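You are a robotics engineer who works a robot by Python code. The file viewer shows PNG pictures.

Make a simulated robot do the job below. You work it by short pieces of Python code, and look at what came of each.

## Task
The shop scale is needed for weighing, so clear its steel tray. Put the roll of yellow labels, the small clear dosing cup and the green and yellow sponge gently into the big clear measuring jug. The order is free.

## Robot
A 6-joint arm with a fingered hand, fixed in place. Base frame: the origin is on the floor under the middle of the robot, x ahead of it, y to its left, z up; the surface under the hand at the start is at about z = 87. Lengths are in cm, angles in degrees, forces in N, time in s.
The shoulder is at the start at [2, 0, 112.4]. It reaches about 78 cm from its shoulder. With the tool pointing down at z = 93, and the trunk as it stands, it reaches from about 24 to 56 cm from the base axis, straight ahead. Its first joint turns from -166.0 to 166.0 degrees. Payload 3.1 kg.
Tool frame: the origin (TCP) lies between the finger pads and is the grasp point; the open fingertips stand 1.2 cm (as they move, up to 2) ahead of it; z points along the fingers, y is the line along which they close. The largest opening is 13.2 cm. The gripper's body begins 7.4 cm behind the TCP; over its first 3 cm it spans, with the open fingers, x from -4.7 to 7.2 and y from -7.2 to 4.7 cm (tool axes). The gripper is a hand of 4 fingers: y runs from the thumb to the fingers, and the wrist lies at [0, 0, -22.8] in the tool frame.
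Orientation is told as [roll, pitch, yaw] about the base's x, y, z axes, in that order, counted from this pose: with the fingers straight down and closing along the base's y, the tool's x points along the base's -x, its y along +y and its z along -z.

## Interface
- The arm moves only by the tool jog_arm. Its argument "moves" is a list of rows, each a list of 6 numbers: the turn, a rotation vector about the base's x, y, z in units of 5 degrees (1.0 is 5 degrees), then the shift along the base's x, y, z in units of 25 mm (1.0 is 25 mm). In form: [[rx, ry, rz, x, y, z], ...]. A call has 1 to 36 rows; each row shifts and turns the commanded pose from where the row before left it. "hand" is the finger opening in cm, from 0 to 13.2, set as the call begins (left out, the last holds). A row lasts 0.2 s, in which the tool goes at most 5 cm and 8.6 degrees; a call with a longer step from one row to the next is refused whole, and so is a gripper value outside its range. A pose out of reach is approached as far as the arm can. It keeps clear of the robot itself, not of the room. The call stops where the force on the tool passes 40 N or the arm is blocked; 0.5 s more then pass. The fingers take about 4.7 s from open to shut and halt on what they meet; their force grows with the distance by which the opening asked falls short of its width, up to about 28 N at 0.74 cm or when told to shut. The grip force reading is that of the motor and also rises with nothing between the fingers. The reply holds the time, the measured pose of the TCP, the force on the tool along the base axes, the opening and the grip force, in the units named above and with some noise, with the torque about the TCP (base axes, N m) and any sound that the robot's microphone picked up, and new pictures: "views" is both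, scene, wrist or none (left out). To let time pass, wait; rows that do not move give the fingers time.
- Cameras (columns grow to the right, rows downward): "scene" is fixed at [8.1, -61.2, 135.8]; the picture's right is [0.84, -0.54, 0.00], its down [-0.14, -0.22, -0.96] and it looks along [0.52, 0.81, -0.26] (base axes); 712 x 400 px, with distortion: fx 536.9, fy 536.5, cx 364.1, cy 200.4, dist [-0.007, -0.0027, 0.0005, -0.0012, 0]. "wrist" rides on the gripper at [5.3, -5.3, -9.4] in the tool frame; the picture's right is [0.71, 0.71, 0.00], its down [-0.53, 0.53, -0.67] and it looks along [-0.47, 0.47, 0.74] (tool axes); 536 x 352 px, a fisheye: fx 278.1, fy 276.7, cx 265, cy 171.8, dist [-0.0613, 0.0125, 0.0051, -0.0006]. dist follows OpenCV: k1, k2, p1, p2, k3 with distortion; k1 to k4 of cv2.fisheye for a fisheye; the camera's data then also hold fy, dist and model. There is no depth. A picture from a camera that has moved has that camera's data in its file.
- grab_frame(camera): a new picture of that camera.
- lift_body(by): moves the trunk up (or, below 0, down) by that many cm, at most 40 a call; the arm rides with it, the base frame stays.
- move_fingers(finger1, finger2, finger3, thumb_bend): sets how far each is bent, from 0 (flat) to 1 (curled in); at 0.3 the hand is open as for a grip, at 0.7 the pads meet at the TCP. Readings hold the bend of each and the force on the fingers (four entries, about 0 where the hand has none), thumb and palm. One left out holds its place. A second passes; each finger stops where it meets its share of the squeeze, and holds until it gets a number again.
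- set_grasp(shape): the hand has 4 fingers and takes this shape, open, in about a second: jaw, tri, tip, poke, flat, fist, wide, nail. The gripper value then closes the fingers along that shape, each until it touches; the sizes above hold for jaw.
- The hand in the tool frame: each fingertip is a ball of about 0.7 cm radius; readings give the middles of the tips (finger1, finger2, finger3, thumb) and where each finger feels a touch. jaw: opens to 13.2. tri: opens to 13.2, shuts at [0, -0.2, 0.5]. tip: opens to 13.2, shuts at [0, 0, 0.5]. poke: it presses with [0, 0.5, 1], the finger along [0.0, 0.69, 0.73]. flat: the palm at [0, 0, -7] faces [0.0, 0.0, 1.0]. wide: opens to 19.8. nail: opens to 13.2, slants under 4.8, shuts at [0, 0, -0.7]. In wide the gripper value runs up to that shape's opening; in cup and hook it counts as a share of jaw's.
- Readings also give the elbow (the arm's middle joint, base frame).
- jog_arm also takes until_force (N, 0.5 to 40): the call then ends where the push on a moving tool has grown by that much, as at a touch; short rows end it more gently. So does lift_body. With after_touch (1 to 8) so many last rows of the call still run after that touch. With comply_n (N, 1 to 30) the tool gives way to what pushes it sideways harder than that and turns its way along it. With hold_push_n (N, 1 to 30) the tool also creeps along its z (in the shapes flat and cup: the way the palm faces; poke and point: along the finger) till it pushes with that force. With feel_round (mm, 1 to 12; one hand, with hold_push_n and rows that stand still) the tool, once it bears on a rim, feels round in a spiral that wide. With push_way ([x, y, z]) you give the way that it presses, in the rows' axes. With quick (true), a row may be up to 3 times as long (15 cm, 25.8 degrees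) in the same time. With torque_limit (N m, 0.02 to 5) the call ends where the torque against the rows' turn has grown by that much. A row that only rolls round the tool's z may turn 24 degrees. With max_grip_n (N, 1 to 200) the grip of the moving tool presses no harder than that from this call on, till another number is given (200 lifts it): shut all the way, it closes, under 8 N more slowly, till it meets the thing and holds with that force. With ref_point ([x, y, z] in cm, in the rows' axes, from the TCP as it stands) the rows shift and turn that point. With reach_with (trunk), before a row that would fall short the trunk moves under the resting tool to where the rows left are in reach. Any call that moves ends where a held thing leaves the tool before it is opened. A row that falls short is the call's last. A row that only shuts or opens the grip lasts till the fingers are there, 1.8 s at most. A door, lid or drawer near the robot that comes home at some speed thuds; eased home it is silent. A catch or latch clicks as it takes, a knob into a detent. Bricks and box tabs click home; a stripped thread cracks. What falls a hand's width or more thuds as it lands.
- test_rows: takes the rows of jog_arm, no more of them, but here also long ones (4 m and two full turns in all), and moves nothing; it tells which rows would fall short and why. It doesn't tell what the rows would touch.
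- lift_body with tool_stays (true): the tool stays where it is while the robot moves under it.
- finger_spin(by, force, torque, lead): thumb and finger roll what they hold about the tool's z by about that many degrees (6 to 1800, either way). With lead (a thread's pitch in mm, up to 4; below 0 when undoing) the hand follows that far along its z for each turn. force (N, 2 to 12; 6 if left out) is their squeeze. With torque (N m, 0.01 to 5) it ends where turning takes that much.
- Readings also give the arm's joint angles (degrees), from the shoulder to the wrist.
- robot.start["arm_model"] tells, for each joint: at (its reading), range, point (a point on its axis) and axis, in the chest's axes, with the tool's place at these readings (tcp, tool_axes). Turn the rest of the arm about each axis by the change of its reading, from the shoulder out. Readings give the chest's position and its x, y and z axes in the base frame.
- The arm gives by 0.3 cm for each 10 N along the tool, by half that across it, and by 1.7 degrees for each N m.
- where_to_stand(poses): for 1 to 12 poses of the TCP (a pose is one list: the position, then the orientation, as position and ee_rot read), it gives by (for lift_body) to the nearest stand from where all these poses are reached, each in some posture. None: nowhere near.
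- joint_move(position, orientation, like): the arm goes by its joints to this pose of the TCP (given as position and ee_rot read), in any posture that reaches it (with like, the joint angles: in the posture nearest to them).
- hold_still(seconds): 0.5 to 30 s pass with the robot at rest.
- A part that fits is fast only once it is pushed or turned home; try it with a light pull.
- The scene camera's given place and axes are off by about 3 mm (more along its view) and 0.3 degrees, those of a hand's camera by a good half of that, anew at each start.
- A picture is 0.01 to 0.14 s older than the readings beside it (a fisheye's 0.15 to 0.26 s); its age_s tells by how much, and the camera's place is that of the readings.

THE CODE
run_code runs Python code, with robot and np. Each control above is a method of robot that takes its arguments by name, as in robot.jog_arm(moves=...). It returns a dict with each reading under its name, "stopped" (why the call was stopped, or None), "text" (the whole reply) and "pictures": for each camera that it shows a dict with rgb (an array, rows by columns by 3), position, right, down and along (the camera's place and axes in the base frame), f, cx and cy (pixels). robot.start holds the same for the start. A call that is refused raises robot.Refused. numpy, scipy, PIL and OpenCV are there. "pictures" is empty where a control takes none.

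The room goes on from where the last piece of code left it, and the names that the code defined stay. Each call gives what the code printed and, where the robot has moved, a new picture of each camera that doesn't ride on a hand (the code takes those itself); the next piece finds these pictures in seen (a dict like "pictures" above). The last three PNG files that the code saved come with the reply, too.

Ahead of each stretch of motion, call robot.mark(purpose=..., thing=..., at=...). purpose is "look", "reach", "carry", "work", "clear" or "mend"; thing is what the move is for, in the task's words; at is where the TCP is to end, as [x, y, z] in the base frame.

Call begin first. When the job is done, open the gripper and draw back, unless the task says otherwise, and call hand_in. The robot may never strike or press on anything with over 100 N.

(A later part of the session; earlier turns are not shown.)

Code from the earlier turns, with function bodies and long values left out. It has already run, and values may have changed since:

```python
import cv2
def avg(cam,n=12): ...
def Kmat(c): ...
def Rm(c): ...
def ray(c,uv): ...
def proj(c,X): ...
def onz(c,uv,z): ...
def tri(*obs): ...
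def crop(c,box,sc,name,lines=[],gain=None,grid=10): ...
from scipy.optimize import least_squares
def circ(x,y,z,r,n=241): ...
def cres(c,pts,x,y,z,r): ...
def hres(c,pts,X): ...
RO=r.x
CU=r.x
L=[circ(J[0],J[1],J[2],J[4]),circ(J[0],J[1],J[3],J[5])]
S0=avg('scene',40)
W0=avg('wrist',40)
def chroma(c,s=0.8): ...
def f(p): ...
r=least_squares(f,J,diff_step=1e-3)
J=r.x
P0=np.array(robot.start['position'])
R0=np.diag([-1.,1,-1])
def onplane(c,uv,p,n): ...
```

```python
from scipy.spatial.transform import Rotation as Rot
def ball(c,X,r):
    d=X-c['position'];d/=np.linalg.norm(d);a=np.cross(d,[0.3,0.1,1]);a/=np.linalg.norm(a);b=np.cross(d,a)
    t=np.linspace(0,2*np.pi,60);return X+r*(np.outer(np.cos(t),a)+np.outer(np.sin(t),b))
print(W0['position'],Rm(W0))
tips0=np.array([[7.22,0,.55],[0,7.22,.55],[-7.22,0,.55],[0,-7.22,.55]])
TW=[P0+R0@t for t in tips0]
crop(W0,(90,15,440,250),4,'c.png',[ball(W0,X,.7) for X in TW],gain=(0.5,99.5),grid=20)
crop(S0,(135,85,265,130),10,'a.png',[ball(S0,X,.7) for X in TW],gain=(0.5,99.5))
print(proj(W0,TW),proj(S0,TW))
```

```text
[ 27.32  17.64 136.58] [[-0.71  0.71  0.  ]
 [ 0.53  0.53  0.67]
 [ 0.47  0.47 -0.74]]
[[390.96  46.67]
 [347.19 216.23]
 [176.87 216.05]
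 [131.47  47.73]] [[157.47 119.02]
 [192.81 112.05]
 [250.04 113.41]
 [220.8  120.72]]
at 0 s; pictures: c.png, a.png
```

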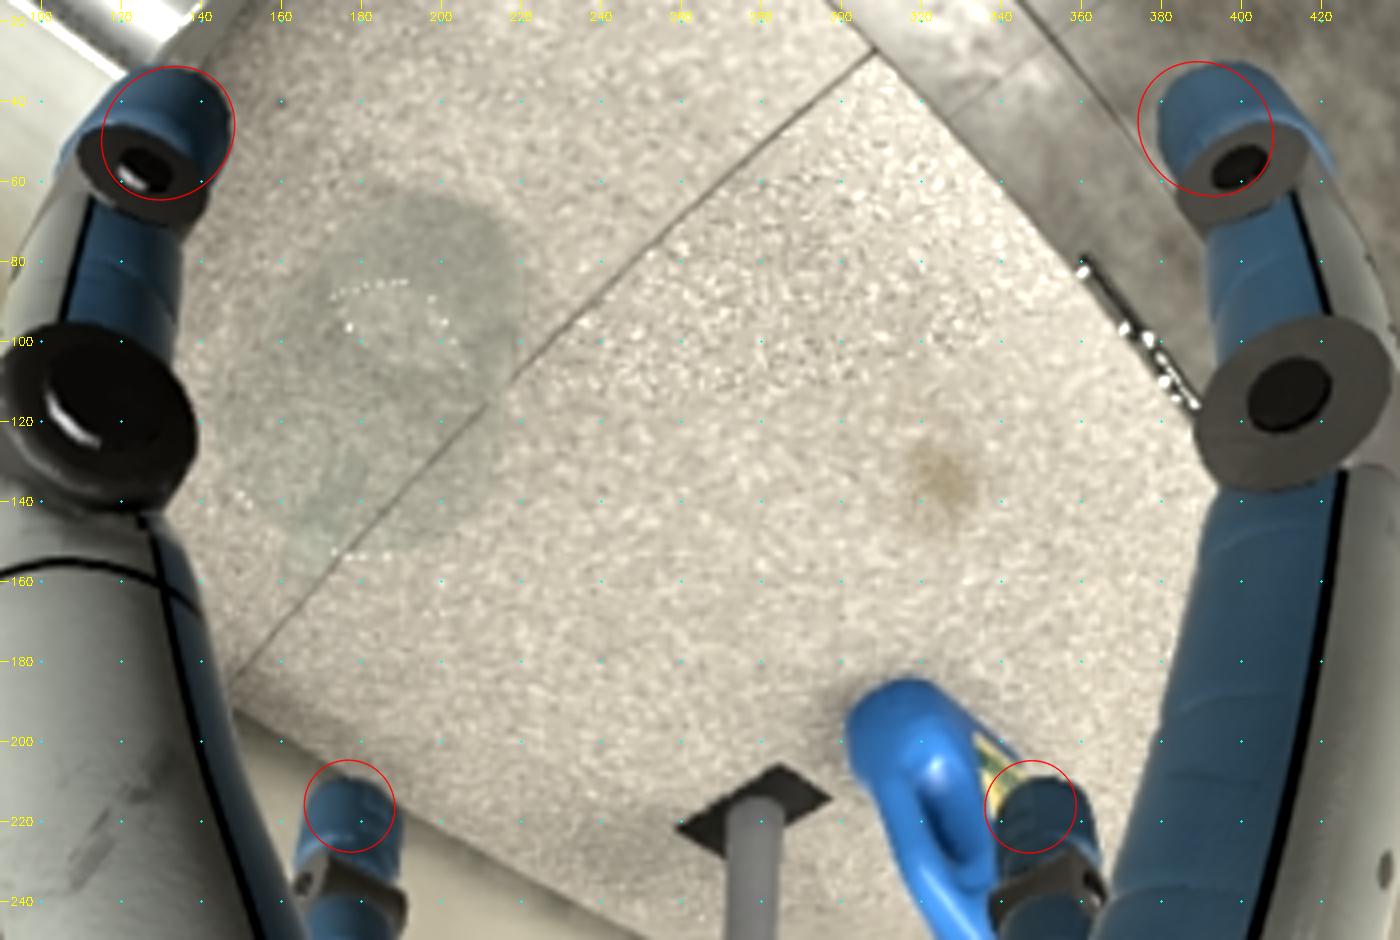

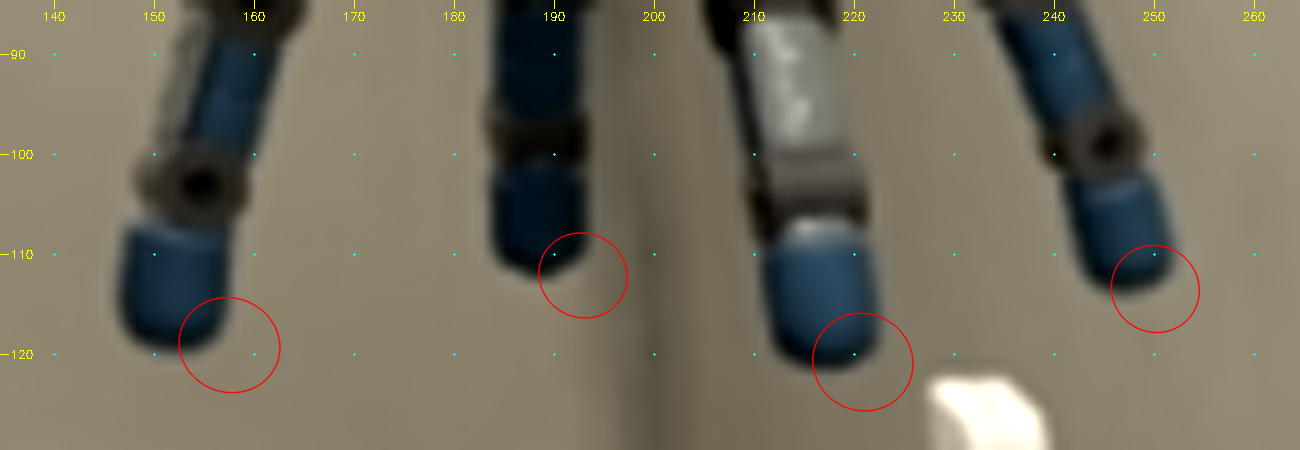

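```python
def corr(c,q):
    d=dict(c);M=Rm(c);U,_,Vt=np.linalg.svd(M);M=U@Vt
    d['position']=c['position']+M.T@q[:3]
    M2=Rot.from_rotvec(np.radians(q[3:])).as_matrix()@M
    d['right'],d['down'],d['along']=M2;return d
def sdist(P,pts):
    # signed distance (inside +) to closed convex polygon, float64
    from scipy.spatial import ConvexHull
    E=ConvexHull(P).equations;pts=np.array(pts,float)
    return -(pts@E[:,:2].T+E[:,2]).max(1)
def cres(c,pts,x,y,z,r): return sdist(proj(c,circ(x,y,z,r,121)),pts)
def hres(c,pts,X): return sdist(proj(c,X),pts)
def cone(x,y,z0,z1,r0,r1): return np.r_[circ(x,y,z0,r0,121),circ(x,y,z1,r1,121)]
P0=np.array([32.65,22.89,127.15]);TW=np.array([P0+R0@t for t in tips0])
pairs=[((440,292),(43,59.5)),((469.5,282),(34,87)),((402.5,272),(78,85)),((431.5,262.5),(67.5,112)),((439.5,310),(53,54)),((402.5,289),(85.5,79)),
 ((278.5,237.5),(297.5,214.5)),((287,243.7),(285,205.5)),((322,236.3),(259,222.5)),((449,136.5),(47.5,249.5))]
def base_res(p):
    qs,qw,j,ro,cu,zt=p[:6],p[6:12],p[12:18],p[18:22],p[22:27],p[27]
    S=corr(S0,qs);W=corr(W0,qw)
    R=[qs/[.3,.3,.5,.3,.3,.3],qw/[.17,.17,.25,.17,.17,.17]]
    R+=[(proj(S,TW)-[(151.7,114.9),(188.5,107.9),(247.2,109.4),(217.1,116.6)]).ravel()/1.2]
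    R+=[(proj(W,TW)-[(395.5,47),(351,220),(178,220),(130,47.5)]).ravel()/2]
    for a,b in pairs:
        X,_=tri((S,a),(W,b));R+=[(proj(S,X)[0]-a)/.7,(proj(W,X)[0]-b)/.7]
    x,y,z0,z1,r0,r1=j;X=cone(*j)
    R+=[np.r_[cres(W,[(141.5,118),(144,131),(150,140),(180,155),(195,153),(206,146),(213,135)],x,y,z1,r1),
      hres(W,[(196,62),(210,66.5),(220.5,82),(179,68),(158,89),(218.5,102),(169,78)],X),
      cres(S,[(312,252.7),(320,231),(330,251.5)],x,y,z1,r1),
      hres(S,[(287,275),(289,295),(291,313),(300,321.5),(314,323.5),(343.3,290)],X)]/.7,[(z0-87)/.5]]
    x,y,z1,r0=ro;X=cone(x,y,zt,z1,r0,r0)
    R+=[np.r_[cres(S,[(496.3,312),(517,302.4),(551.3,318),(530,328),(510,324.3),(540,307.2)],x,y,z1,r0),
      hres(S,[(494.7,340),(530,357.3),(510,353.8),(545,352),(549,335)],X),hres(W,[(19.5,35),(15,49),(13,22)],X)]/.7]
    x,y,z1,r0,r1=cu;X=cone(x,y,zt,z1,r0,r1)
    R+=[np.r_[cres(S,[(472,280),(488,274.5),(510,284),(495,290.5)],x,y,z1,r1),
      hres(S,[(475,315),(490,322),(473.3,300),(507,298)],X),hres(W,[(35,63),(27,52),(12,86.5),(2.5,70),(25,77)],X)]/.7]
    return np.concatenate(R)
r=least_squares(base_res,np.r_[np.zeros(12),J,RO,CU,97.8]);PP=r.x
def show(r):
    p=r.x;sd=np.sqrt(np.diag(np.linalg.inv(r.jac.T@r.jac)))
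    for n,a,b in [('qs',0,6),('qw',6,12),('jug',12,18),('roll',18,22),('cup',22,27),('tray',27,28),('rest',28,99)]: print(n,p[a:b],sd[a:b])
    print('cost',r.cost,len(r.fun))
show(r)
Sc=corr(S0,PP[:6]);Wc=corr(W0,PP[6:12])
for a,b in pairs: print(tri((Sc,a),(Wc,b))[0])
for n,uv in [('tray-+',(335.5,299.5)),('tray+-',(595.5,346)),('tray--',(474,402)),('back',(551,322.5)),('left',(400,281.5))]: print(n,onz(Sc,uv,PP[27]))
for x in (69,69.5,70,70.5,71):
    print([onplane(Sc,uv,np.array([x,0,0]),[1,0,0]) for uv in [(486,97),(483,157),(575,177),(582,106)]])
```

```text
qs [ 0.09  0.04  0.3   0.32 -0.21 -0.01] [0.23 0.22 0.41 0.15 0.15 0.17]
qw [-0.01 -0.1   0.21 -0.    0.02 -0.01] [0.06 0.06 0.09 0.15 0.15 0.13]
jug [ 51.99  23.34  87.06 101.49   4.97   6.02] [0.18 0.13 0.26 0.19 0.09 0.06]
roll [ 62.02 -17.61 101.44   3.55] [0.24 0.22 0.22 0.05]
cup [ 63.92  -9.62 102.7    2.     2.78] [0.23 0.19 0.21 0.09 0.06]
tray [97.21] [0.23]
rest [] []
cost 11.408140852900457 119
[ 58.77  -4.22 100.24]
[ 65.05  -4.17 100.47]
[ 58.53   5.03 100.24]
[ 64.95   5.22 100.48]
[58.92 -4.14 97.16]
[58.73  5.   97.25]
[63.56 67.1  86.97]
[63.58 61.8  86.8 ]
[74.21 62.23 86.68]
[ 76.09  14.5  120.25]
tray-+ [47.28  7.68 97.21]
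tray+- [ 69.84 -23.75  97.21]
tray-- [ 47.44 -23.6   97.21]
back [ 70.15 -16.14  97.21]
left [60.17  7.7  97.21]
[array([ 69.  ,  -1.38, 128.99]), array([ 69.  ,  -1.51, 119.71]), array([ 69.  , -18.32, 119.77]), array([ 69.  , -18.23, 129.03])]
[array([ 69.5 ,  -0.89, 128.93]), array([ 69.5 ,  -1.02, 119.58]), array([ 69.5 , -17.96, 119.64]), array([ 69.5 , -17.87, 128.98])]
[array([ 70.  ,  -0.4 , 128.88]), array([ 70.  ,  -0.53, 119.45]), array([ 70.  , -17.61, 119.51]), array([ 70.  , -17.52, 128.92])]
[array([ 70.5 ,   0.09, 128.82]), array([ 70.5 ,  -0.04, 119.32]), array([ 70.5 , -17.26, 119.38]), array([ 70.5 , -17.17, 128.87])]
[array([ 71.  ,   0.58, 128.77]), array([ 71.  ,   0.45, 119.18]), array([ 71.  , -16.91, 119.25]), array([ 71.  , -16.82, 128.81])]
at 0 s; pictures: none, as the robot has not moved
```

```python
def Rof(e): return Rot.from_euler('xyz',e,degrees=True).as_matrix()@R0
def eof(R): return Rot.from_matrix(R@R0).as_euler('xyz',degrees=True)
def az(p): return np.degrees(np.arctan2(p[1],p[0]-1.97))
def ori(a,tilt,spin):
    return (Rot.from_euler('z',a,degrees=True)*Rot.from_euler('y',-tilt,degrees=True)*Rot.from_euler('z',spin,degrees=True)).as_matrix()@R0
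def row(p0,Ra,p1,Rb):
    return list(np.r_[np.degrees(Rot.from_matrix(Rb@Ra.T).as_rotvec())/5,(np.array(p1)-p0)/2.5])
for name,g,ts in [('cup',[63.9,-9.6,101.1],(22,23,24,25,26)),('roll',[62,-17.6,99.5],(22,23,24,25)),('sp',[61.8,.45,98.9],(14,15,16,17)),('jugtop',[52,23.35,108],(8,10,12)),('jugbot',[52.4,23.5,91.8],(3,5,8))]:
    for t in ts:
        R=ori(az(g),t,45);p=np.array(g)-1.25*R[:,2]
        print(name,t,robot.test_rows(moves=[row(P0,R0,p,R)])['text'][:260])
```

```text
cup 22 every row is in reach
fingertips at the last pose, as now bent (base frame): [[58.1, -14.1, 100.0], [59.7, -4.0, 100.0], [69.0, -5.5, 103.8], [67.5, -15.6, 103.8]]
cup 23 every row is in reach
fingertips at the last pose, as now bent (base frame): [[58.1, -14.1, 99.9], [59.7, -4.0, 99.9], [68.9, -5.4, 103.9], [67.4, -15.6, 103.9]]
cup 24 every row is in reach
fingertips at the last pose, as now bent (base frame): [[58.1, -14.1, 99.8], [59.7, -4.0, 99.8], [68.9, -5.4, 103.9], [67.4, -15.6, 104.0]]
cup 25 every row is in reach
fingertips at the last pose, as now bent (base frame): [[58.2, -14.1, 99.7], [59.7, -4.0, 99.7], [68.8, -5.4, 104.0], [67.3, -15.6, 104.0]]
cup 26 every row is in reach
fingertips at the last pose, as now bent (base frame): [[58.2, -14.1, 99.6], [59.7, -4.0, 99.6], [68.8, -5.4, 104.1], [67.3, -15.6, 104.1]]
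roll 22 every row is in reach
fingertips at the last pose, as now bent (base frame): [[55.7, -21.3, 98.4], [58.5, -11.5, 98.4], [67.6, -14.2, 102.2], [64.8, -24.0, 102.2]]
roll 23 every row is in reach
fingertips at the last pose, as now bent (base frame): [[55.7, -21.3, 98.3], [58.6, -11.5, 98.3], [67.6, -14.1, 102.3], [64.7, -24.0, 102.3]]
roll 24 every row is in reach
fingertips at the last pose, as now bent (base frame): [[55.7, -21.3, 98.2], [58.6, -11.5, 98.2], [67.5, -14.1, 102.3], [64.7, -24.0, 102.4]]
roll 25 every row is in reach
fingertips at the last pose, as now bent (base frame): [[55.8, -21.3, 98.1], [58.6, -11.5, 98.1], [67.5, -14.1, 102.4], [64.6, -24.0, 102.4]]
sp 14 every row is in reach
fingertips at the last pose, as now bent (base frame): [[56.6, -4.9, 98.5], [56.6, 5.3, 98.5], [66.4, 5.4, 100.9], [66.6, -4.9, 100.9]]
sp 15 every row is in reach
fingertips at the last pose, as now bent (base frame): [[56.7, -4.9, 98.4], [56.6, 5.3, 98.4], [66.4, 5.4, 101.0], [66.6, -4.9, 101.0]]
sp 16 every row is in reach
fingertips at the last pose, as now bent (base frame): [[56.7, -4.9, 98.3], [56.6, 5.3, 98.3], [66.4, 5.4, 101.1], [66.5, -4.9, 101.1]]
sp 17 every row is in reach
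fingertips at the last pose, as now bent (base frame): [[56.7, -4.9, 98.2], [56.6, 5.3, 98.2], [66.3, 5.4, 101.2], [66.5, -4.9, 101.2]]
jugtop 8 would fall short: row 1 (row 1: the arm is stretched; short by 0.7 cm and 2.0 degrees; the last pose is in reach with the trunk moved by 5.0 cm; with reach_with the robot looks for a place from which the rows are in reach)
fingertips at the last pose, as now b
jugtop 10 every row is in reach
fingertips at the last pose, as now bent (base frame): [[49.4, 16.4, 107.9], [45.1, 25.6, 107.9], [54.2, 29.8, 109.7], [58.6, 20.6, 109.7]]
jugtop 12 every row is in reach
fingertips at the last pose, as now bent (base frame): [[49.4, 16.4, 107.7], [45.1, 25.6, 107.7], [54.1, 29.8, 109.9], [58.5, 20.5, 109.9]]
jugbot 3 every row is in reach
fingertips at the last pose, as now bent (base frame): [[49.8, 16.5, 92.4], [45.5, 25.7, 92.4], [54.7, 30.0, 92.9], [59.1, 20.8, 92.9]]
jugbot 5 every row is in reach
fingertips at the last pose, as now bent (base frame): [[49.8, 16.5, 92.2], [45.5, 25.7, 92.2], [54.7, 30.0, 93.1], [59.1, 20.8, 93.1]]
jugbot 8 every row is in reach
fingertips at the last pose, as now bent (base frame): [[49.8, 16.5, 91.9], [45.5, 25.7, 91.9], [54.6, 30.0, 93.3], [59.0, 20.7, 93.3]]
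at 0 s; pictures: scene
```

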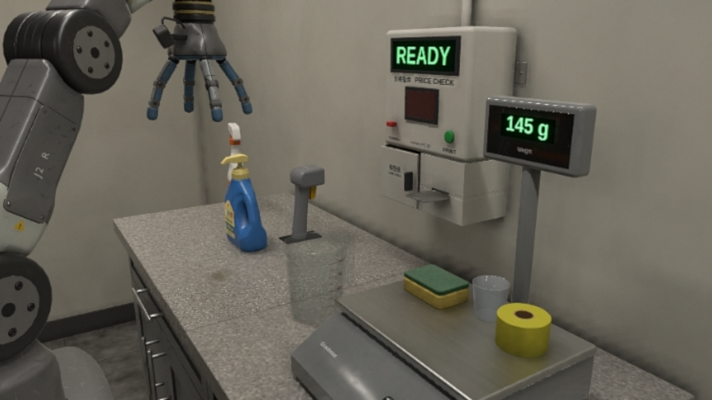

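```python
from scipy.interpolate import PchipInterpolator, CubicSpline
CAMT=np.array([5.3,-5.3,-9.4])
CMD=[P0.copy(),R0.copy()]
def plan(wps,speed=16,wspeed=32,nmin=3,blend=0):
    Ps=np.array([CMD[0]]+[w[0] for w in wps]);Rs=[CMD[1]]+[w[1] for w in wps]
    rv=np.array([Rot.from_matrix(R@CMD[1].T).as_rotvec() for R in Rs])
    dt=np.maximum(np.linalg.norm(np.diff(Ps,axis=0),axis=1)/speed,np.degrees(np.linalg.norm(np.diff(rv,axis=0),axis=1))/wspeed)
    T=np.r_[0,np.cumsum(np.maximum(dt,1e-4))];F=PchipInterpolator(T,np.c_[Ps,rv])
    n=max(nmin,int(np.ceil(T[-1]*1.3/.2)))
    u=(np.arange(n)+.5)/n;v=np.minimum(1,np.minimum(u,1-u)/.23);s=np.cumsum(v)/v.sum()*T[-1]
    out=[];pl,Rl=CMD;poses=[]
    for q in F(s):
        R=Rot.from_rotvec(q[3:]).as_matrix()@CMD[1];out.append([float(x) for x in row(pl,Rl,q[:3],R)]);pl,Rl=q[:3],R;poses.append((pl,Rl))
    return out,poses
def go(wps,speed=16,nmin=3,pad=0,pre=0,test=True,wspeed=32,**kw):
    rows,poses=plan(wps,speed,wspeed,nmin)
    if test:
        t=robot.test_rows(moves=rows)['text']
        if 'every row is in reach' not in t: raise Exception(t)
    r=robot.jog_arm(moves=[[0]*6]*pre+rows+[[0]*6]*pad,**kw)
    if r['stopped']: CMD[:]=[np.array(r['position'],float),Rof(r['ee_rot'])]
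    else: CMD[:]=[poses[-1][0].copy(),poses[-1][1]]
    print(r['text']);print('aim',poses[-1][0],eof(poses[-1][1]));return r
def at(g,tilt,spin=45,a=None,d=1.25):
    g=np.array(g,float);R=ori(az(g) if a is None else a,tilt,spin);return g-d*R[:,2],R
def rad(g): a=np.radians(az(g));return np.array([np.cos(a),np.sin(a),0])
UP=np.array([0,0,1.])
gc=np.array([63.9,-9.6,101.1])
robot.mark(purpose='reach',thing='small clear dosing cup',at=[float(v) for v in at(gc,23)[0]])
r=go([at([52,3,118],14,30,a=0),at(gc-2.2*rad(gc)+6*UP,23)],speed=19,hand=7.6,pad=1)
W1=avg('wrist',20);S1=avg('scene',12);r1=r
Wc1=corr(W1,PP[6:12]);cu=PP[22:27];ro=PP[18:22];zt=PP[27]
crop(Wc1,(0,0,536,352),3,'c.png',[circ(cu[0],cu[1],cu[2],cu[4]),circ(cu[0],cu[1],zt,cu[3]),circ(*ro)],grid=20)
```

```text
t: 4.4
position: [61.11, -9.28, 108.44]
ee_rot: [-16.8, -15.9, 38.6]
force: [0.7, 0.0, -0.4]
wrist_torque: [0.02, -0.02, 0.01]
finger_gap: 7.56
grasp_force: 0.1
shape: jaw
bend: [0.47, 0.47, 0.47, 0.47]
finger forces: [0.1, 0.0, 0.0, 0.0, 0.0, 0.0]
fingertips: [[4.48, 0.02, 0.64], [0.04, 4.51, 0.59], [-4.5, 0.11, 0.54], [-0.02, -4.54, 0.47]]
joint angles: [9.0, 52.0, 0.0, 39.1, 0.0, 65.8, -135.3]
elbow: [25.38, -4.02, 126.6]
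joints allow a turn about the tool's z of: [300.0, -30.0]
trunk travel left (down, up): [-24.8, 13.7]
chest position: [0.14, 0.02, 112.32]
chest axes: [[1.0, 0.0, -0.0015], [0.0, 1.0, -0.0005], [0.0015, 0.0005, 1.0]]
aim [ 61.24  -9.19 108.25] [-16.71 -16.04  38.56]
at 4 s; pictures: scene, c.png
```

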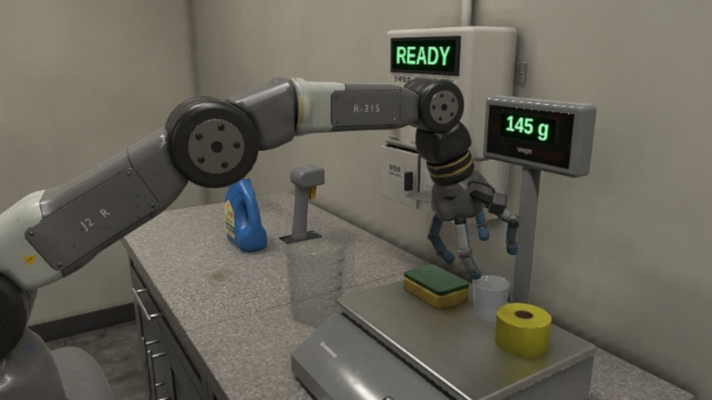

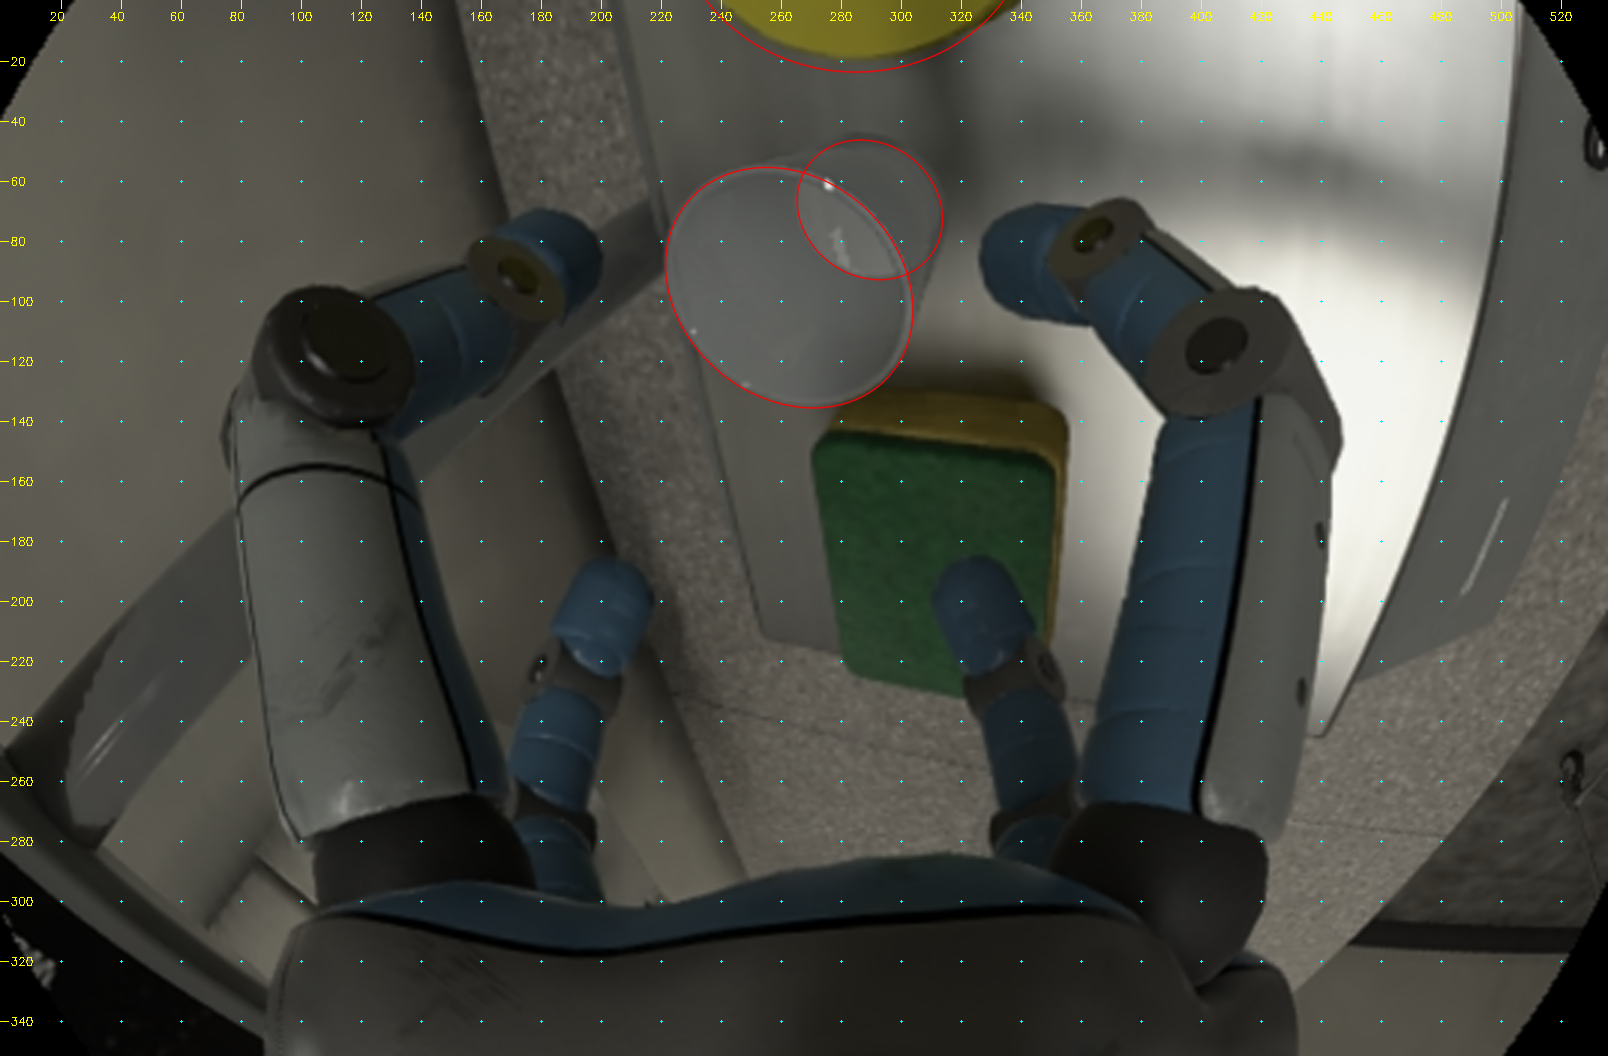

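```python
robot.mark(purpose='reach',thing='small clear dosing cup',at=[64.2,-7.1,102.0])
r=robot.move_fingers(finger1=0,finger3=0,finger2=0.64,thumb_bend=0.64);print(r['text'])
W2=avg('wrist',12);S2=avg('scene',12)
crop(S1,(410,150,540,300),6,'a.png',gain=(0.5,99.5));crop(S2,(410,150,540,300),6,'b.png',gain=(0.5,99.5));crop(W2,(0,0,536,352),2,'c.png',grid=0)
```

```text
t: 5.7
position: [61.1, -9.27, 108.43]
ee_rot: [-16.8, -15.9, 38.6]
force: [-0.5, 0.3, -0.6]
mean force: [0.23, 0.06, -0.09]
wrist_torque: [0.02, -0.01, 0.0]
finger_gap: 7.54
grasp_force: 0.1
shape: fingers
bend: [0.15, 0.64, 0.15, 0.64]
finger forces: [0.0, 0.1, 0.0, 0.0, 0.0, 0.0]
fingertips: [[8.84, 0.02, -0.54], [0.0, 1.76, 0.61], [-8.82, 0.01, -0.58], [0.05, -1.56, 0.57]]
joint angles: [9.0, 52.0, 0.0, 39.0, 0.0, 65.9, -135.3]
elbow: [25.38, -4.02, 126.6]
trunk travel left (down, up): [-24.8, 13.7]
chest position: [0.14, 0.02, 112.31]
chest axes: [[1.0, 0.0, -0.0015], [0.0, 1.0, -0.0005], [0.0015, 0.0005, 1.0]]
at 6 s; pictures: scene, a.png, b.png, c.png
```

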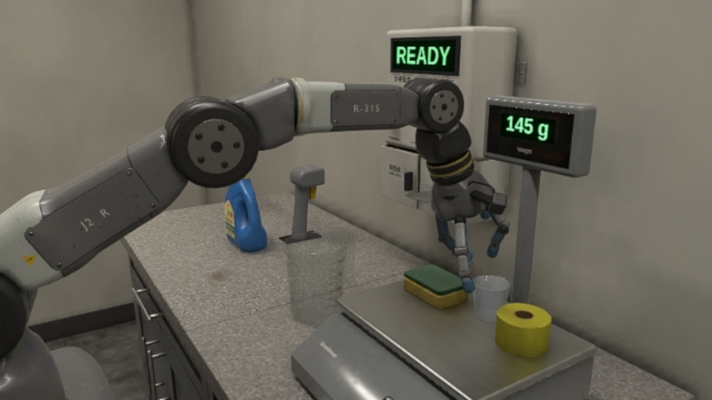

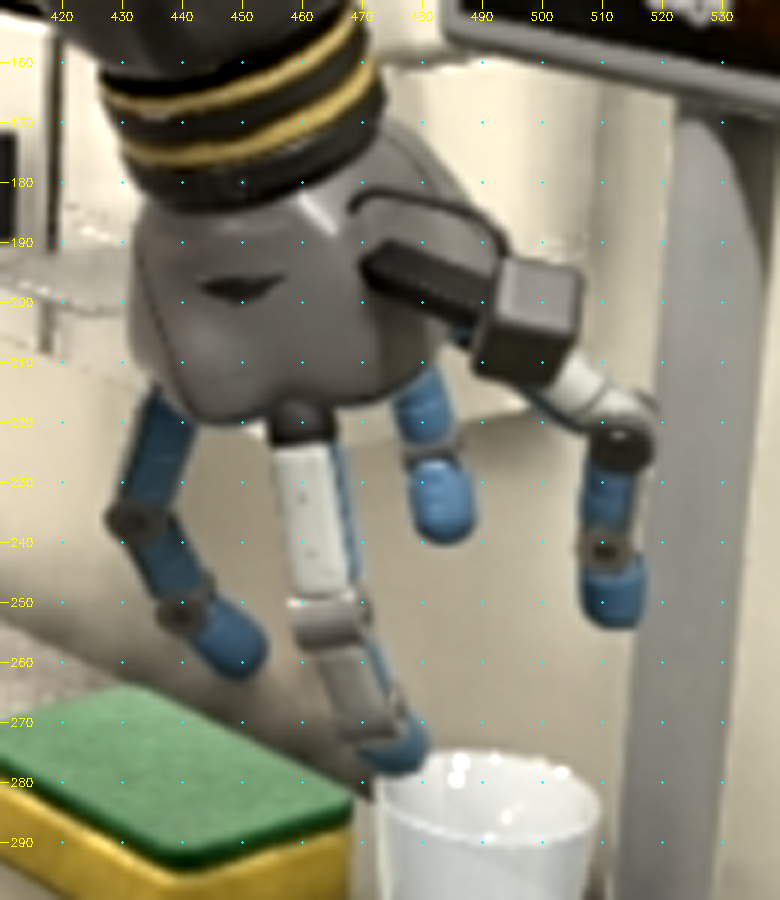

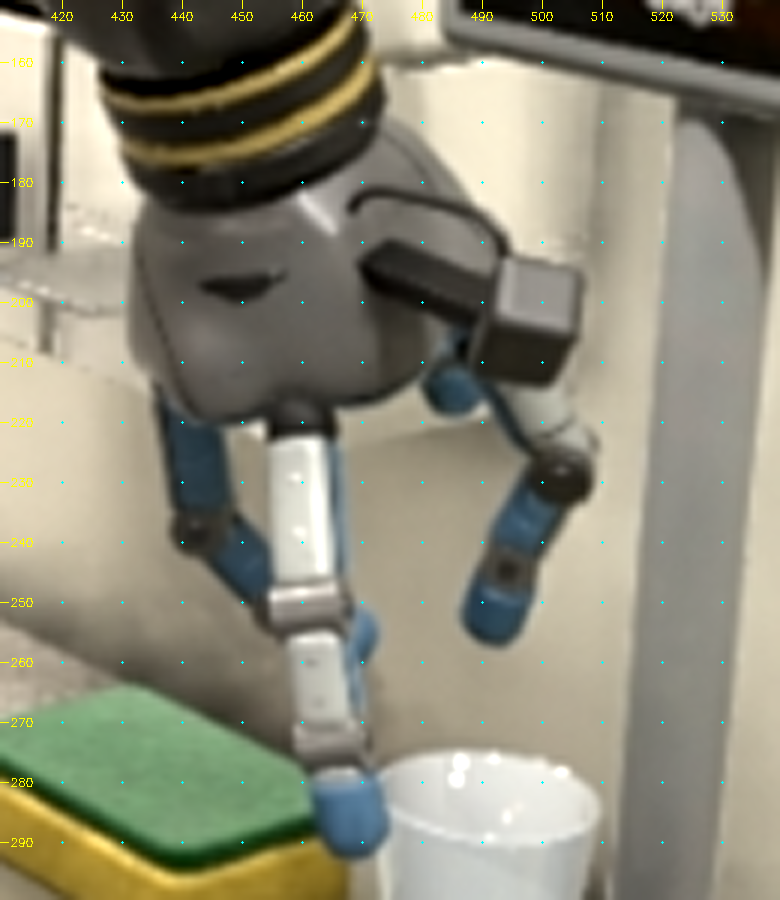

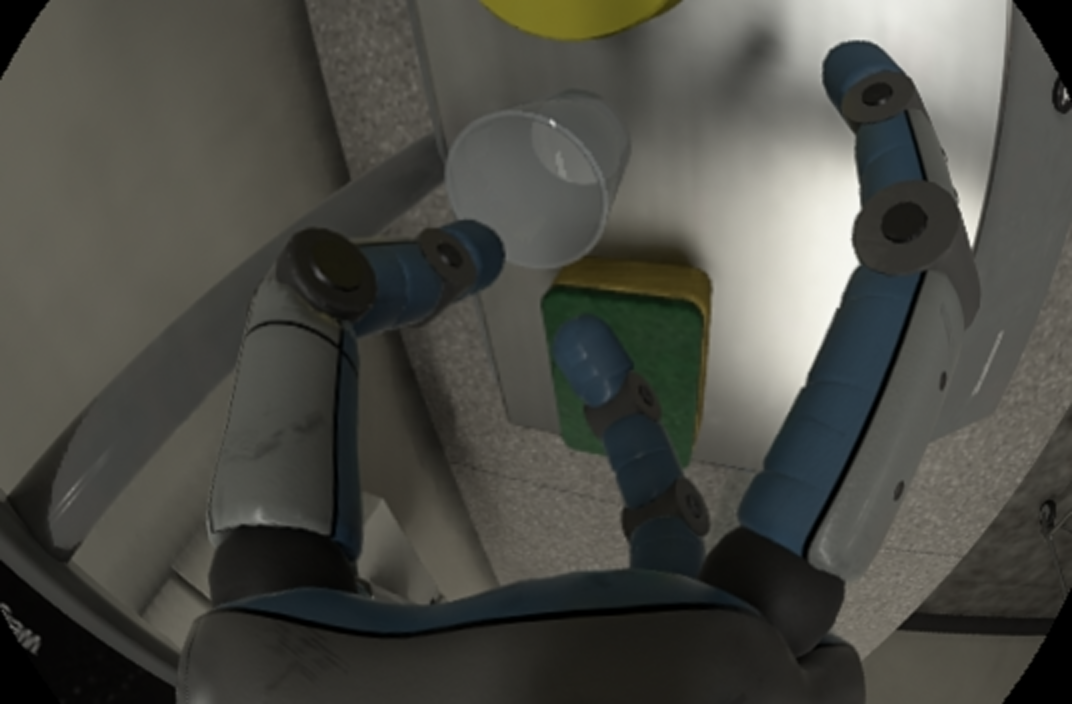

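```python
W3=avg('wrist',12);S3=avg('scene',12)
print(np.abs(W3['rgb']-W2['rgb']).mean())
print(robot.test_rows(moves=[[0]*6])['text'])
Pm=np.array(r['position']);Rn=Rof(r['ee_rot'])
print([(Pm+Rn@t) for t in r['fingertips']])
def tool(c,uv,ax,P=None,R=None):
    P=Pm if P is None else P;R=Rn if R is None else R
    return R.T@(onplane(c,uv,P,R[:,ax])-P)
Sc=corr(S1,PP[:6])
for n,l in [('f2 .47',[(431.5,236.5),(440,252.5),(449,257.5)]),('th .47',[(513,223.5),(510.5,241.5),(512,249.5)]),('f2 .64',[(442.5,238.5),(456,250.5),(467.5,255)]),('th .64',[(503.5,228),(493.5,244),(491.5,252)])]:
    print(n,[tool(Sc,uv,0) for uv in l])
Wc=corr(W1,PP[6:12])
for n,l in [('f2 .47',[(343,277),(339,225),(324,198)]),('th .47',[(110,117),(172,92),(184,85)]),('f2 .64',[(333,255),(311,202),(290,171)]),('th .64',[(163,136),(224,129),(236,127)])]:
    print(n,[tool(Wc,uv,0) for uv in l])
print('f1 .47',[tool(Wc,uv,1) for uv in [(418,125),(370,80),(346,88)]])
crop(W3,(0,0,536,352),2,'c.png',grid=0)
```

```text
0.34244291091889045
every row is in reach
fingertips at the last pose, as now bent (base frame): [[54.2, -14.7, 106.3], [60.4, -8.1, 107.3], [67.5, -4.1, 111.2], [62.2, -10.7, 108.3]]
[array([ 54.24, -14.52, 106.5 ]), array([ 60.39,  -7.9 , 107.38]), array([ 67.5 ,  -3.93, 111.38]), array([ 62.12, -10.58, 108.33])]
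f2 .47 [array([ 0.  ,  5.99, -3.16]), array([ 0.  ,  5.61, -0.22]), array([0.  , 4.55, 0.86])]
th .47 [array([ 0.  , -5.89, -3.35]), array([ 0.  , -4.85, -0.52]), array([ 0.  , -4.73,  0.84])]
f2 .64 [array([ 0.  ,  4.48, -2.56]), array([ 0.  ,  3.15, -0.2 ]), array([0.  , 1.72, 0.83])]
th .64 [array([ 0.  , -4.47, -2.86]), array([ 0.  , -2.45, -0.47]), array([ 0.  , -1.82,  0.83])]
f2 .47 [array([-0.  ,  4.78, -3.84]), array([ 0.  ,  5.37, -0.56]), array([0.  , 4.29, 0.7 ])]
th .47 [array([-0.  , -6.13, -3.17]), array([ 0.  , -4.94, -0.09]), array([ 0.  , -4.68,  0.91])]
f2 .64 [array([ 0.  ,  4.18, -2.88]), array([ 0.  ,  2.96, -0.41]), array([0.  , 1.56, 0.68])]
th .64 [array([-0.  , -4.44, -2.49]), array([ 0.  , -2.38,  0.04]), array([ 0.  , -1.83,  0.78])]
f1 .47 [array([ 5.84, -0.  , -3.27]), array([ 5.49, -0.  ,  0.28]), array([4.49, 0.  , 0.92])]
at 6 s; pictures: scene, c.png
```

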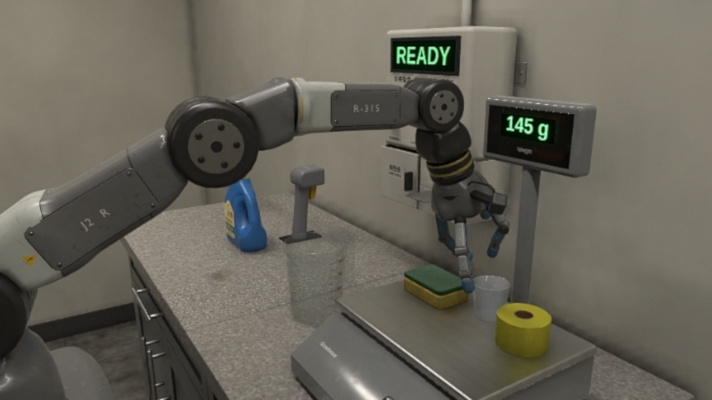

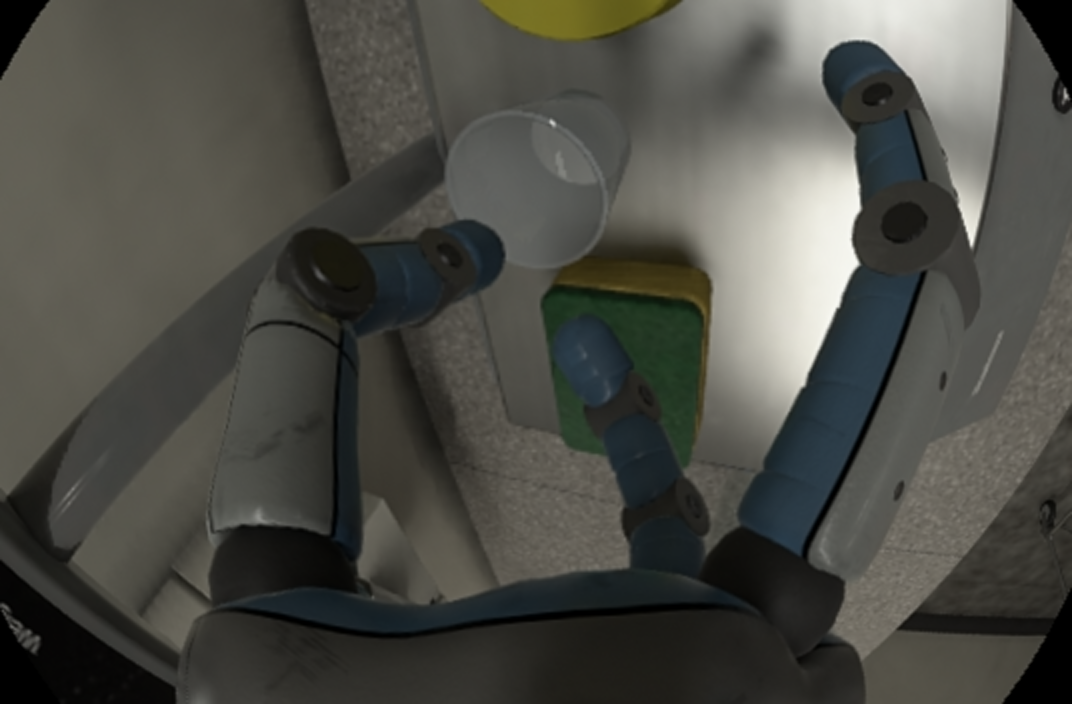

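```python
r=robot.set_grasp(shape='flat');print(r['text'])
S4=avg('scene',8);crop(S4,(410,150,540,300),6,'a.png',gain=(0.5,99.5))
```

```text
t: 6.6
position: [61.1, -9.27, 108.43]
ee_rot: [-16.8, -15.9, 38.6]
force: [0.0, 0.3, 0.0]
wrist_torque: [-0.01, -0.01, -0.01]
finger_gap: 0.02
grasp_force: 0.0
shape: flat
bend: [0.58, 0.56, 0.58, 0.74]
finger forces: [0.0, 0.0, 0.0, 0.0, 0.1, 0.0]
fingertips: [[2.05, 0.0, 1.28], [0.04, 2.4, 1.36], [-2.12, 0.02, 1.31], [0.01, 1.72, -0.18]]
joint angles: [9.0, 52.0, 0.0, 39.0, 0.0, 65.9, -135.3]
elbow: [25.38, -4.02, 126.6]
trunk travel left (down, up): [-24.8, 13.7]
chest position: [0.14, 0.02, 112.31]
chest axes: [[1.0, 0.0, -0.0015], [0.0, 1.0, -0.0005], [0.0015, 0.0005, 1.0]]
at 7 s; pictures: scene, a.png
```

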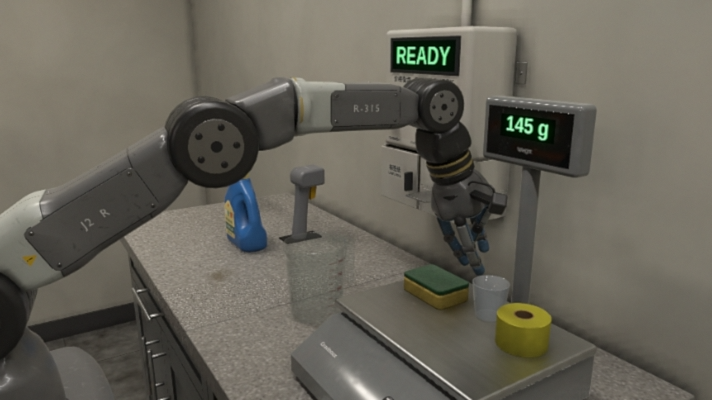

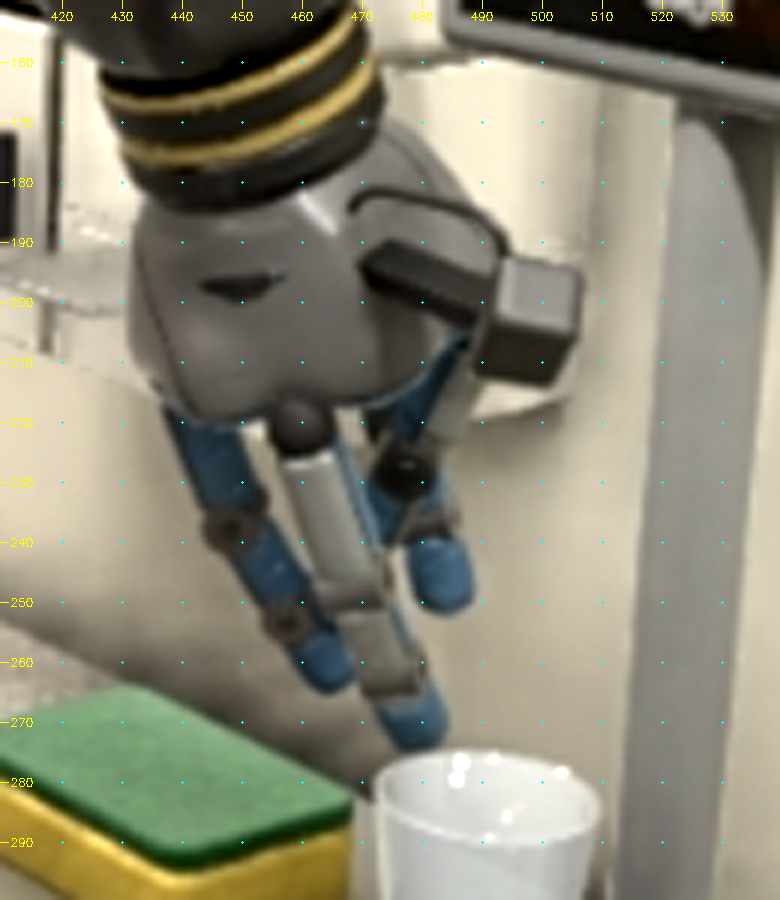

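```python
W4=avg('wrist',12)
crop(W1,(255,115,375,245),7,'a.png',gain=(0.5,90));crop(W3,(255,115,375,245),7,'b.png',gain=(0.5,90));crop(S0,(490,295,560,335),18,'c.png',gain=(0,60))
```

```text
at 7 s; pictures: a.png, b.png, c.png
```

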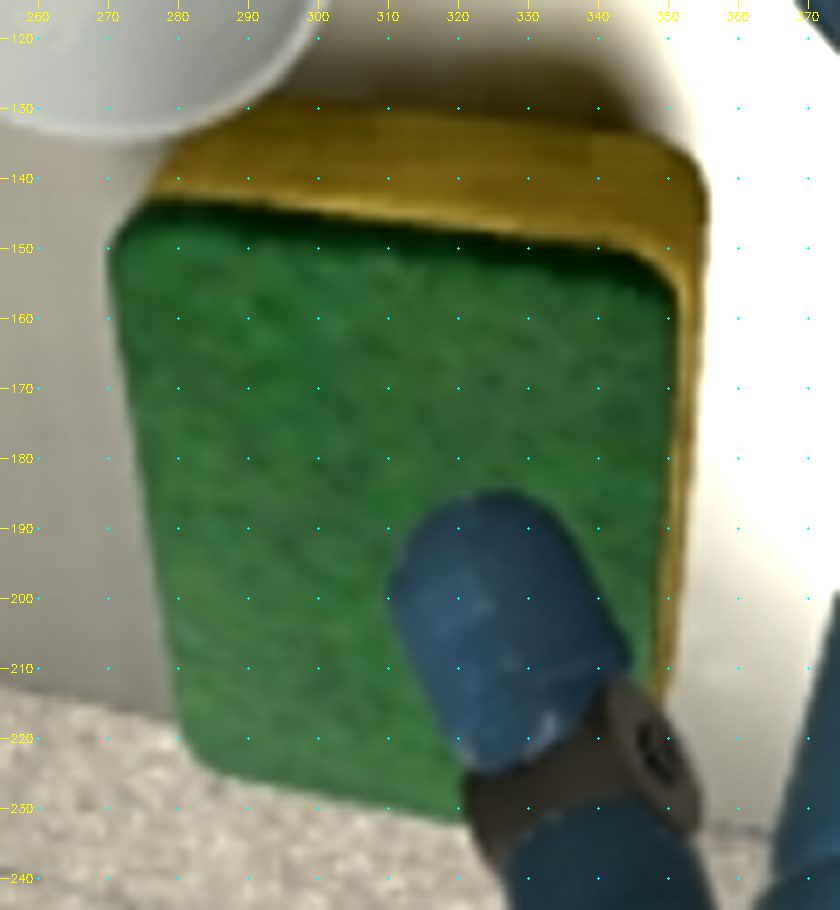

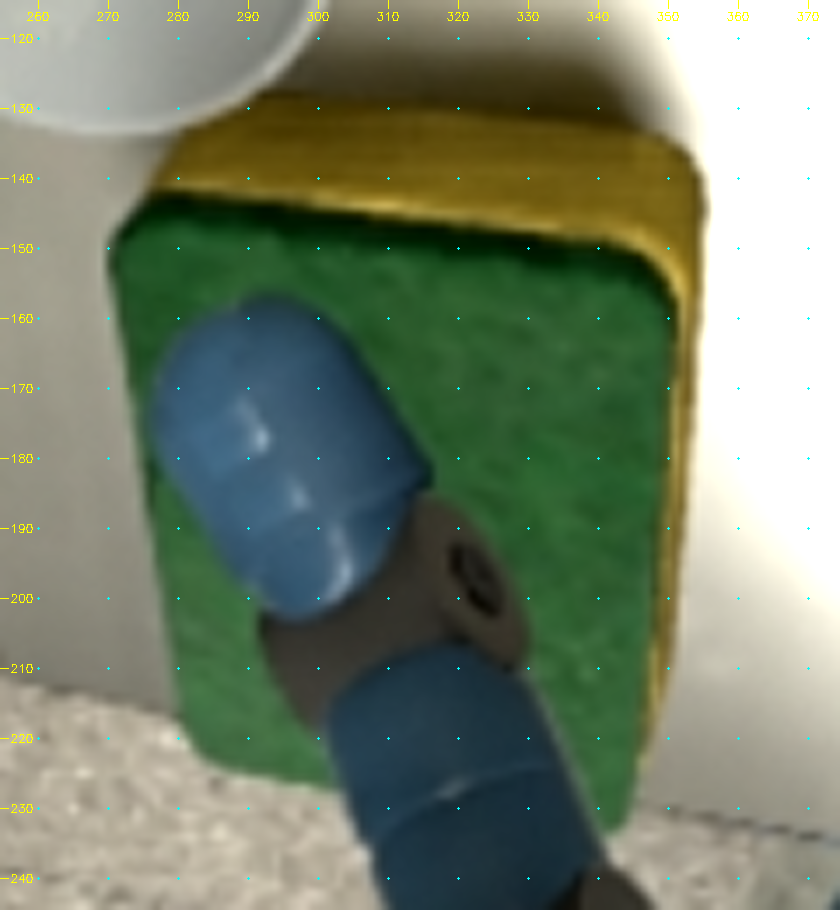

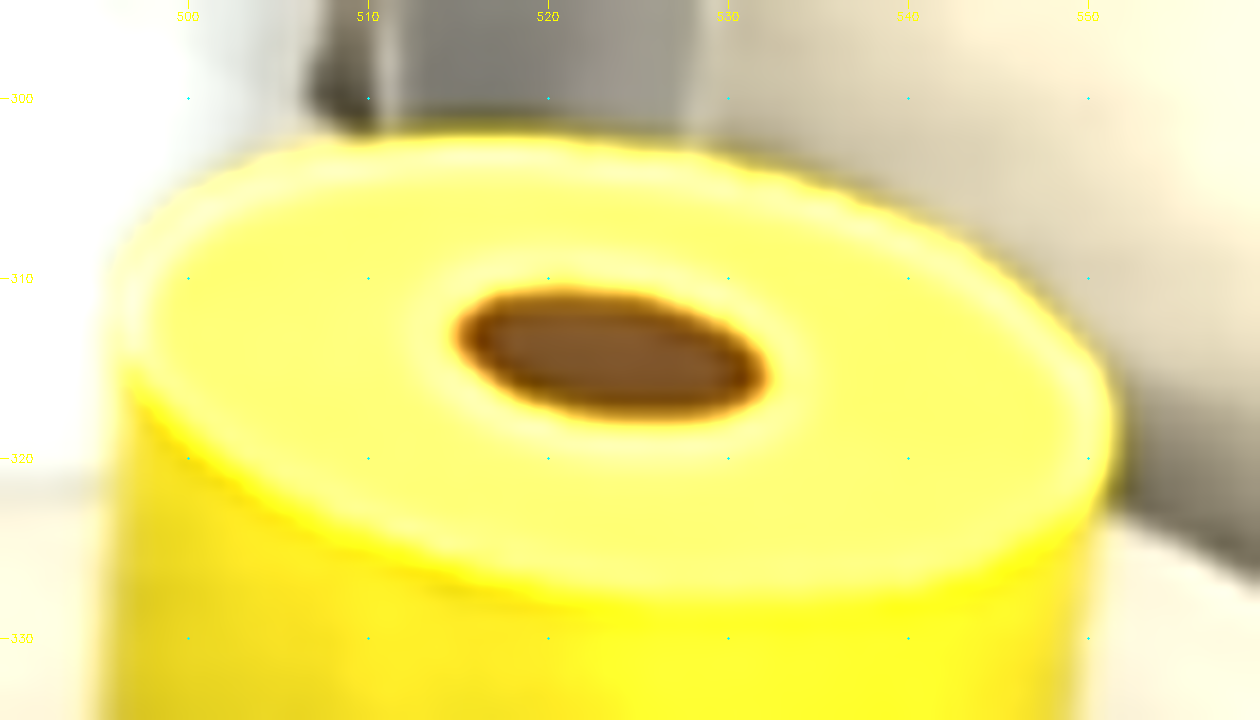

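```python
def rrect(x,y,z,a,w,l,rc):
    P=[]
    for k,(sx,sy) in enumerate([(1,1),(-1,1),(-1,-1),(1,-1)]):
        t=np.linspace(0,np.pi/2,8)+k*np.pi/2
        P+=list(np.c_[sx*(w/2-rc)+rc*np.cos(t),sy*(l/2-rc)+rc*np.sin(t)])
    P=np.array(P+[P[0]]);P=np.concatenate([np.linspace(P[i],P[i+1],4,endpoint=False) for i in range(len(P)-1)]+[P[:1]])
    c,s=np.cos(np.radians(a)),np.sin(np.radians(a));P=P@np.array([[c,s],[-s,c]])
    return np.c_[P+[x,y],np.full(len(P),z)]
T1=np.array([np.array(r1['position'])+Rof(r1['ee_rot'])@t for t in r1['fingertips']])
def res2(p):
    S=corr(S0,p[:6]);W=corr(W1,p[6:12]);Wz=corr(W0,p[6:12]);zt=p[27];cu=p[22:27];ro=p[18:22]
    x,y,z,a,w,l,rc=p[28:35];top=rrect(x,y,z,a,w,l,rc);X=np.r_[top,rrect(x,y,zt+.1,a,w,l,rc)]
    R=[base_res(p),(proj(S,T1[[0,1,3]])-[(475.5,273.3),(448.7,257.3),(512,249)]).ravel()/1.5,
     cres(W,[(222,88),(255,55),(303.3,103),(270,134.3)],cu[0],cu[1],cu[2],cu[4])/1.2,hres(W,[(287,43.5),(314,70)],cone(cu[0],cu[1],zt,*cu[2:]))/1.2,
     cres(W,[(285,19),(239,0),(331,0)],*ro)/1.2,
     hres(W,[(270,152),(274.5,185),(279.5,215),(282.5,222.5),(290,226),(318,231.5),(351,165),(348.5,195),(345,225),(290,147.5),(330,152.5),(342.5,233.5)],top)/1.2,
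     hres(W,[(310,129.5),(338,132.5),(352.5,136.5),(356,145),(352,200)],X)/1.2,
     hres(S,[(403.6,280),(418,267),(431,263.6),(450,272.5),(468.3,290),(455,305),(440,309),(420,299.5)],X)/.8,
     hres(Wz,[(35,85),(50,100),(67,111),(84.5,80),(68,65),(53,55)],X)/.8]
    return np.concatenate(R)
r_=least_squares(res2,np.r_[PP[:28],61.8,.45,100.3,0,6.3,9.3,.7]);show(r_);PP=r_.x
print(r_.fun[119:])
sp=PP[28:35];print('diag',np.hypot(sp[4]-2*sp[6],sp[5]-2*sp[6])+2*sp[6],np.hypot(sp[4],sp[5]))
```

```text
qs [ 0.03  0.02  0.29  0.32 -0.26  0.06] [0.21 0.21 0.16 0.14 0.13 0.12]
qw [ 0.02 -0.06  0.2  -0.07  0.18 -0.07] [0.05 0.05 0.08 0.12 0.11 0.08]
jug [ 51.99  23.23  87.13 101.55   4.97   6.02] [0.11 0.1  0.16 0.12 0.08 0.05]
roll [ 61.86 -17.79 101.62   3.51] [0.09 0.08 0.12 0.03]
cup [ 63.86  -9.73 102.82   2.05   2.74] [0.08 0.08 0.12 0.06 0.04]
tray [97.36] [0.12]
rest [ 61.84   0.35 100.45  -0.27   6.58   9.55   0.96] [0.07 0.1  0.12 0.72 0.1  0.13 0.17]
cost 18.00877146138589 165
[-0.92 -0.83 -0.05 -0.55 -1.33 -0.77  0.36  0.37  0.02 -0.1  -0.83  0.44
  0.79  0.12  0.5   0.15  0.04  0.31 -0.16 -0.11  0.19 -0.27 -0.01  0.33
  0.05 -0.12  0.26  0.21  0.05 -0.05  0.16 -0.27 -0.26 -0.   -0.56  0.5
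 -0.34 -0.34 -0.01 -0.46  0.11 -0.57 -0.08  0.57 -0.12  0.39]
diag 10.857751735815155 11.596864809574923
at 7 s; pictures: none, as the robot has not moved
```

```python
r=robot.move_fingers(finger2=0.67,thumb_bend=0.61);print(r['text'])
print(robot.test_rows(moves=[[0]*6])['text'])
S4=avg('scene',8);crop(S4,(410,150,540,300),6,'a.png',gain=(0.5,99.5))
```

```text
t: 7.9
position: [61.1, -9.27, 108.43]
ee_rot: [-16.8, -15.9, 38.6]
force: [-0.3, -0.3, -0.3]
mean force: [-0.19, -0.28, 0.13]
wrist_torque: [-0.04, -0.02, 0.02]
finger_gap: 1.73
grasp_force: 0.1
shape: fingers
bend: [0.59, 0.64, 0.59, 0.65]
finger forces: [0.0, 0.1, 0.0, 0.0, 0.0, 0.0]
fingertips: [[1.79, 0.01, 1.32], [0.09, 1.35, 0.68], [-1.72, 0.05, 1.25], [0.07, -2.65, 1.08]]
joint angles: [9.0, 52.0, 0.0, 39.0, 0.0, 65.9, -135.3]
elbow: [25.38, -4.02, 126.6]
trunk travel left (down, up): [-24.8, 13.7]
chest position: [0.14, 0.02, 112.31]
chest axes: [[1.0, 0.0, -0.0015], [0.0, 1.0, -0.0005], [0.0015, 0.0005, 1.0]]
every row is in reach
fingertips at the last pose, as now bent (base frame): [[60.3, -10.5, 106.6], [60.6, -8.3, 107.3], [63.0, -8.4, 107.6], [63.0, -11.6, 108.1]]
at 8 s; pictures: scene, a.png
```

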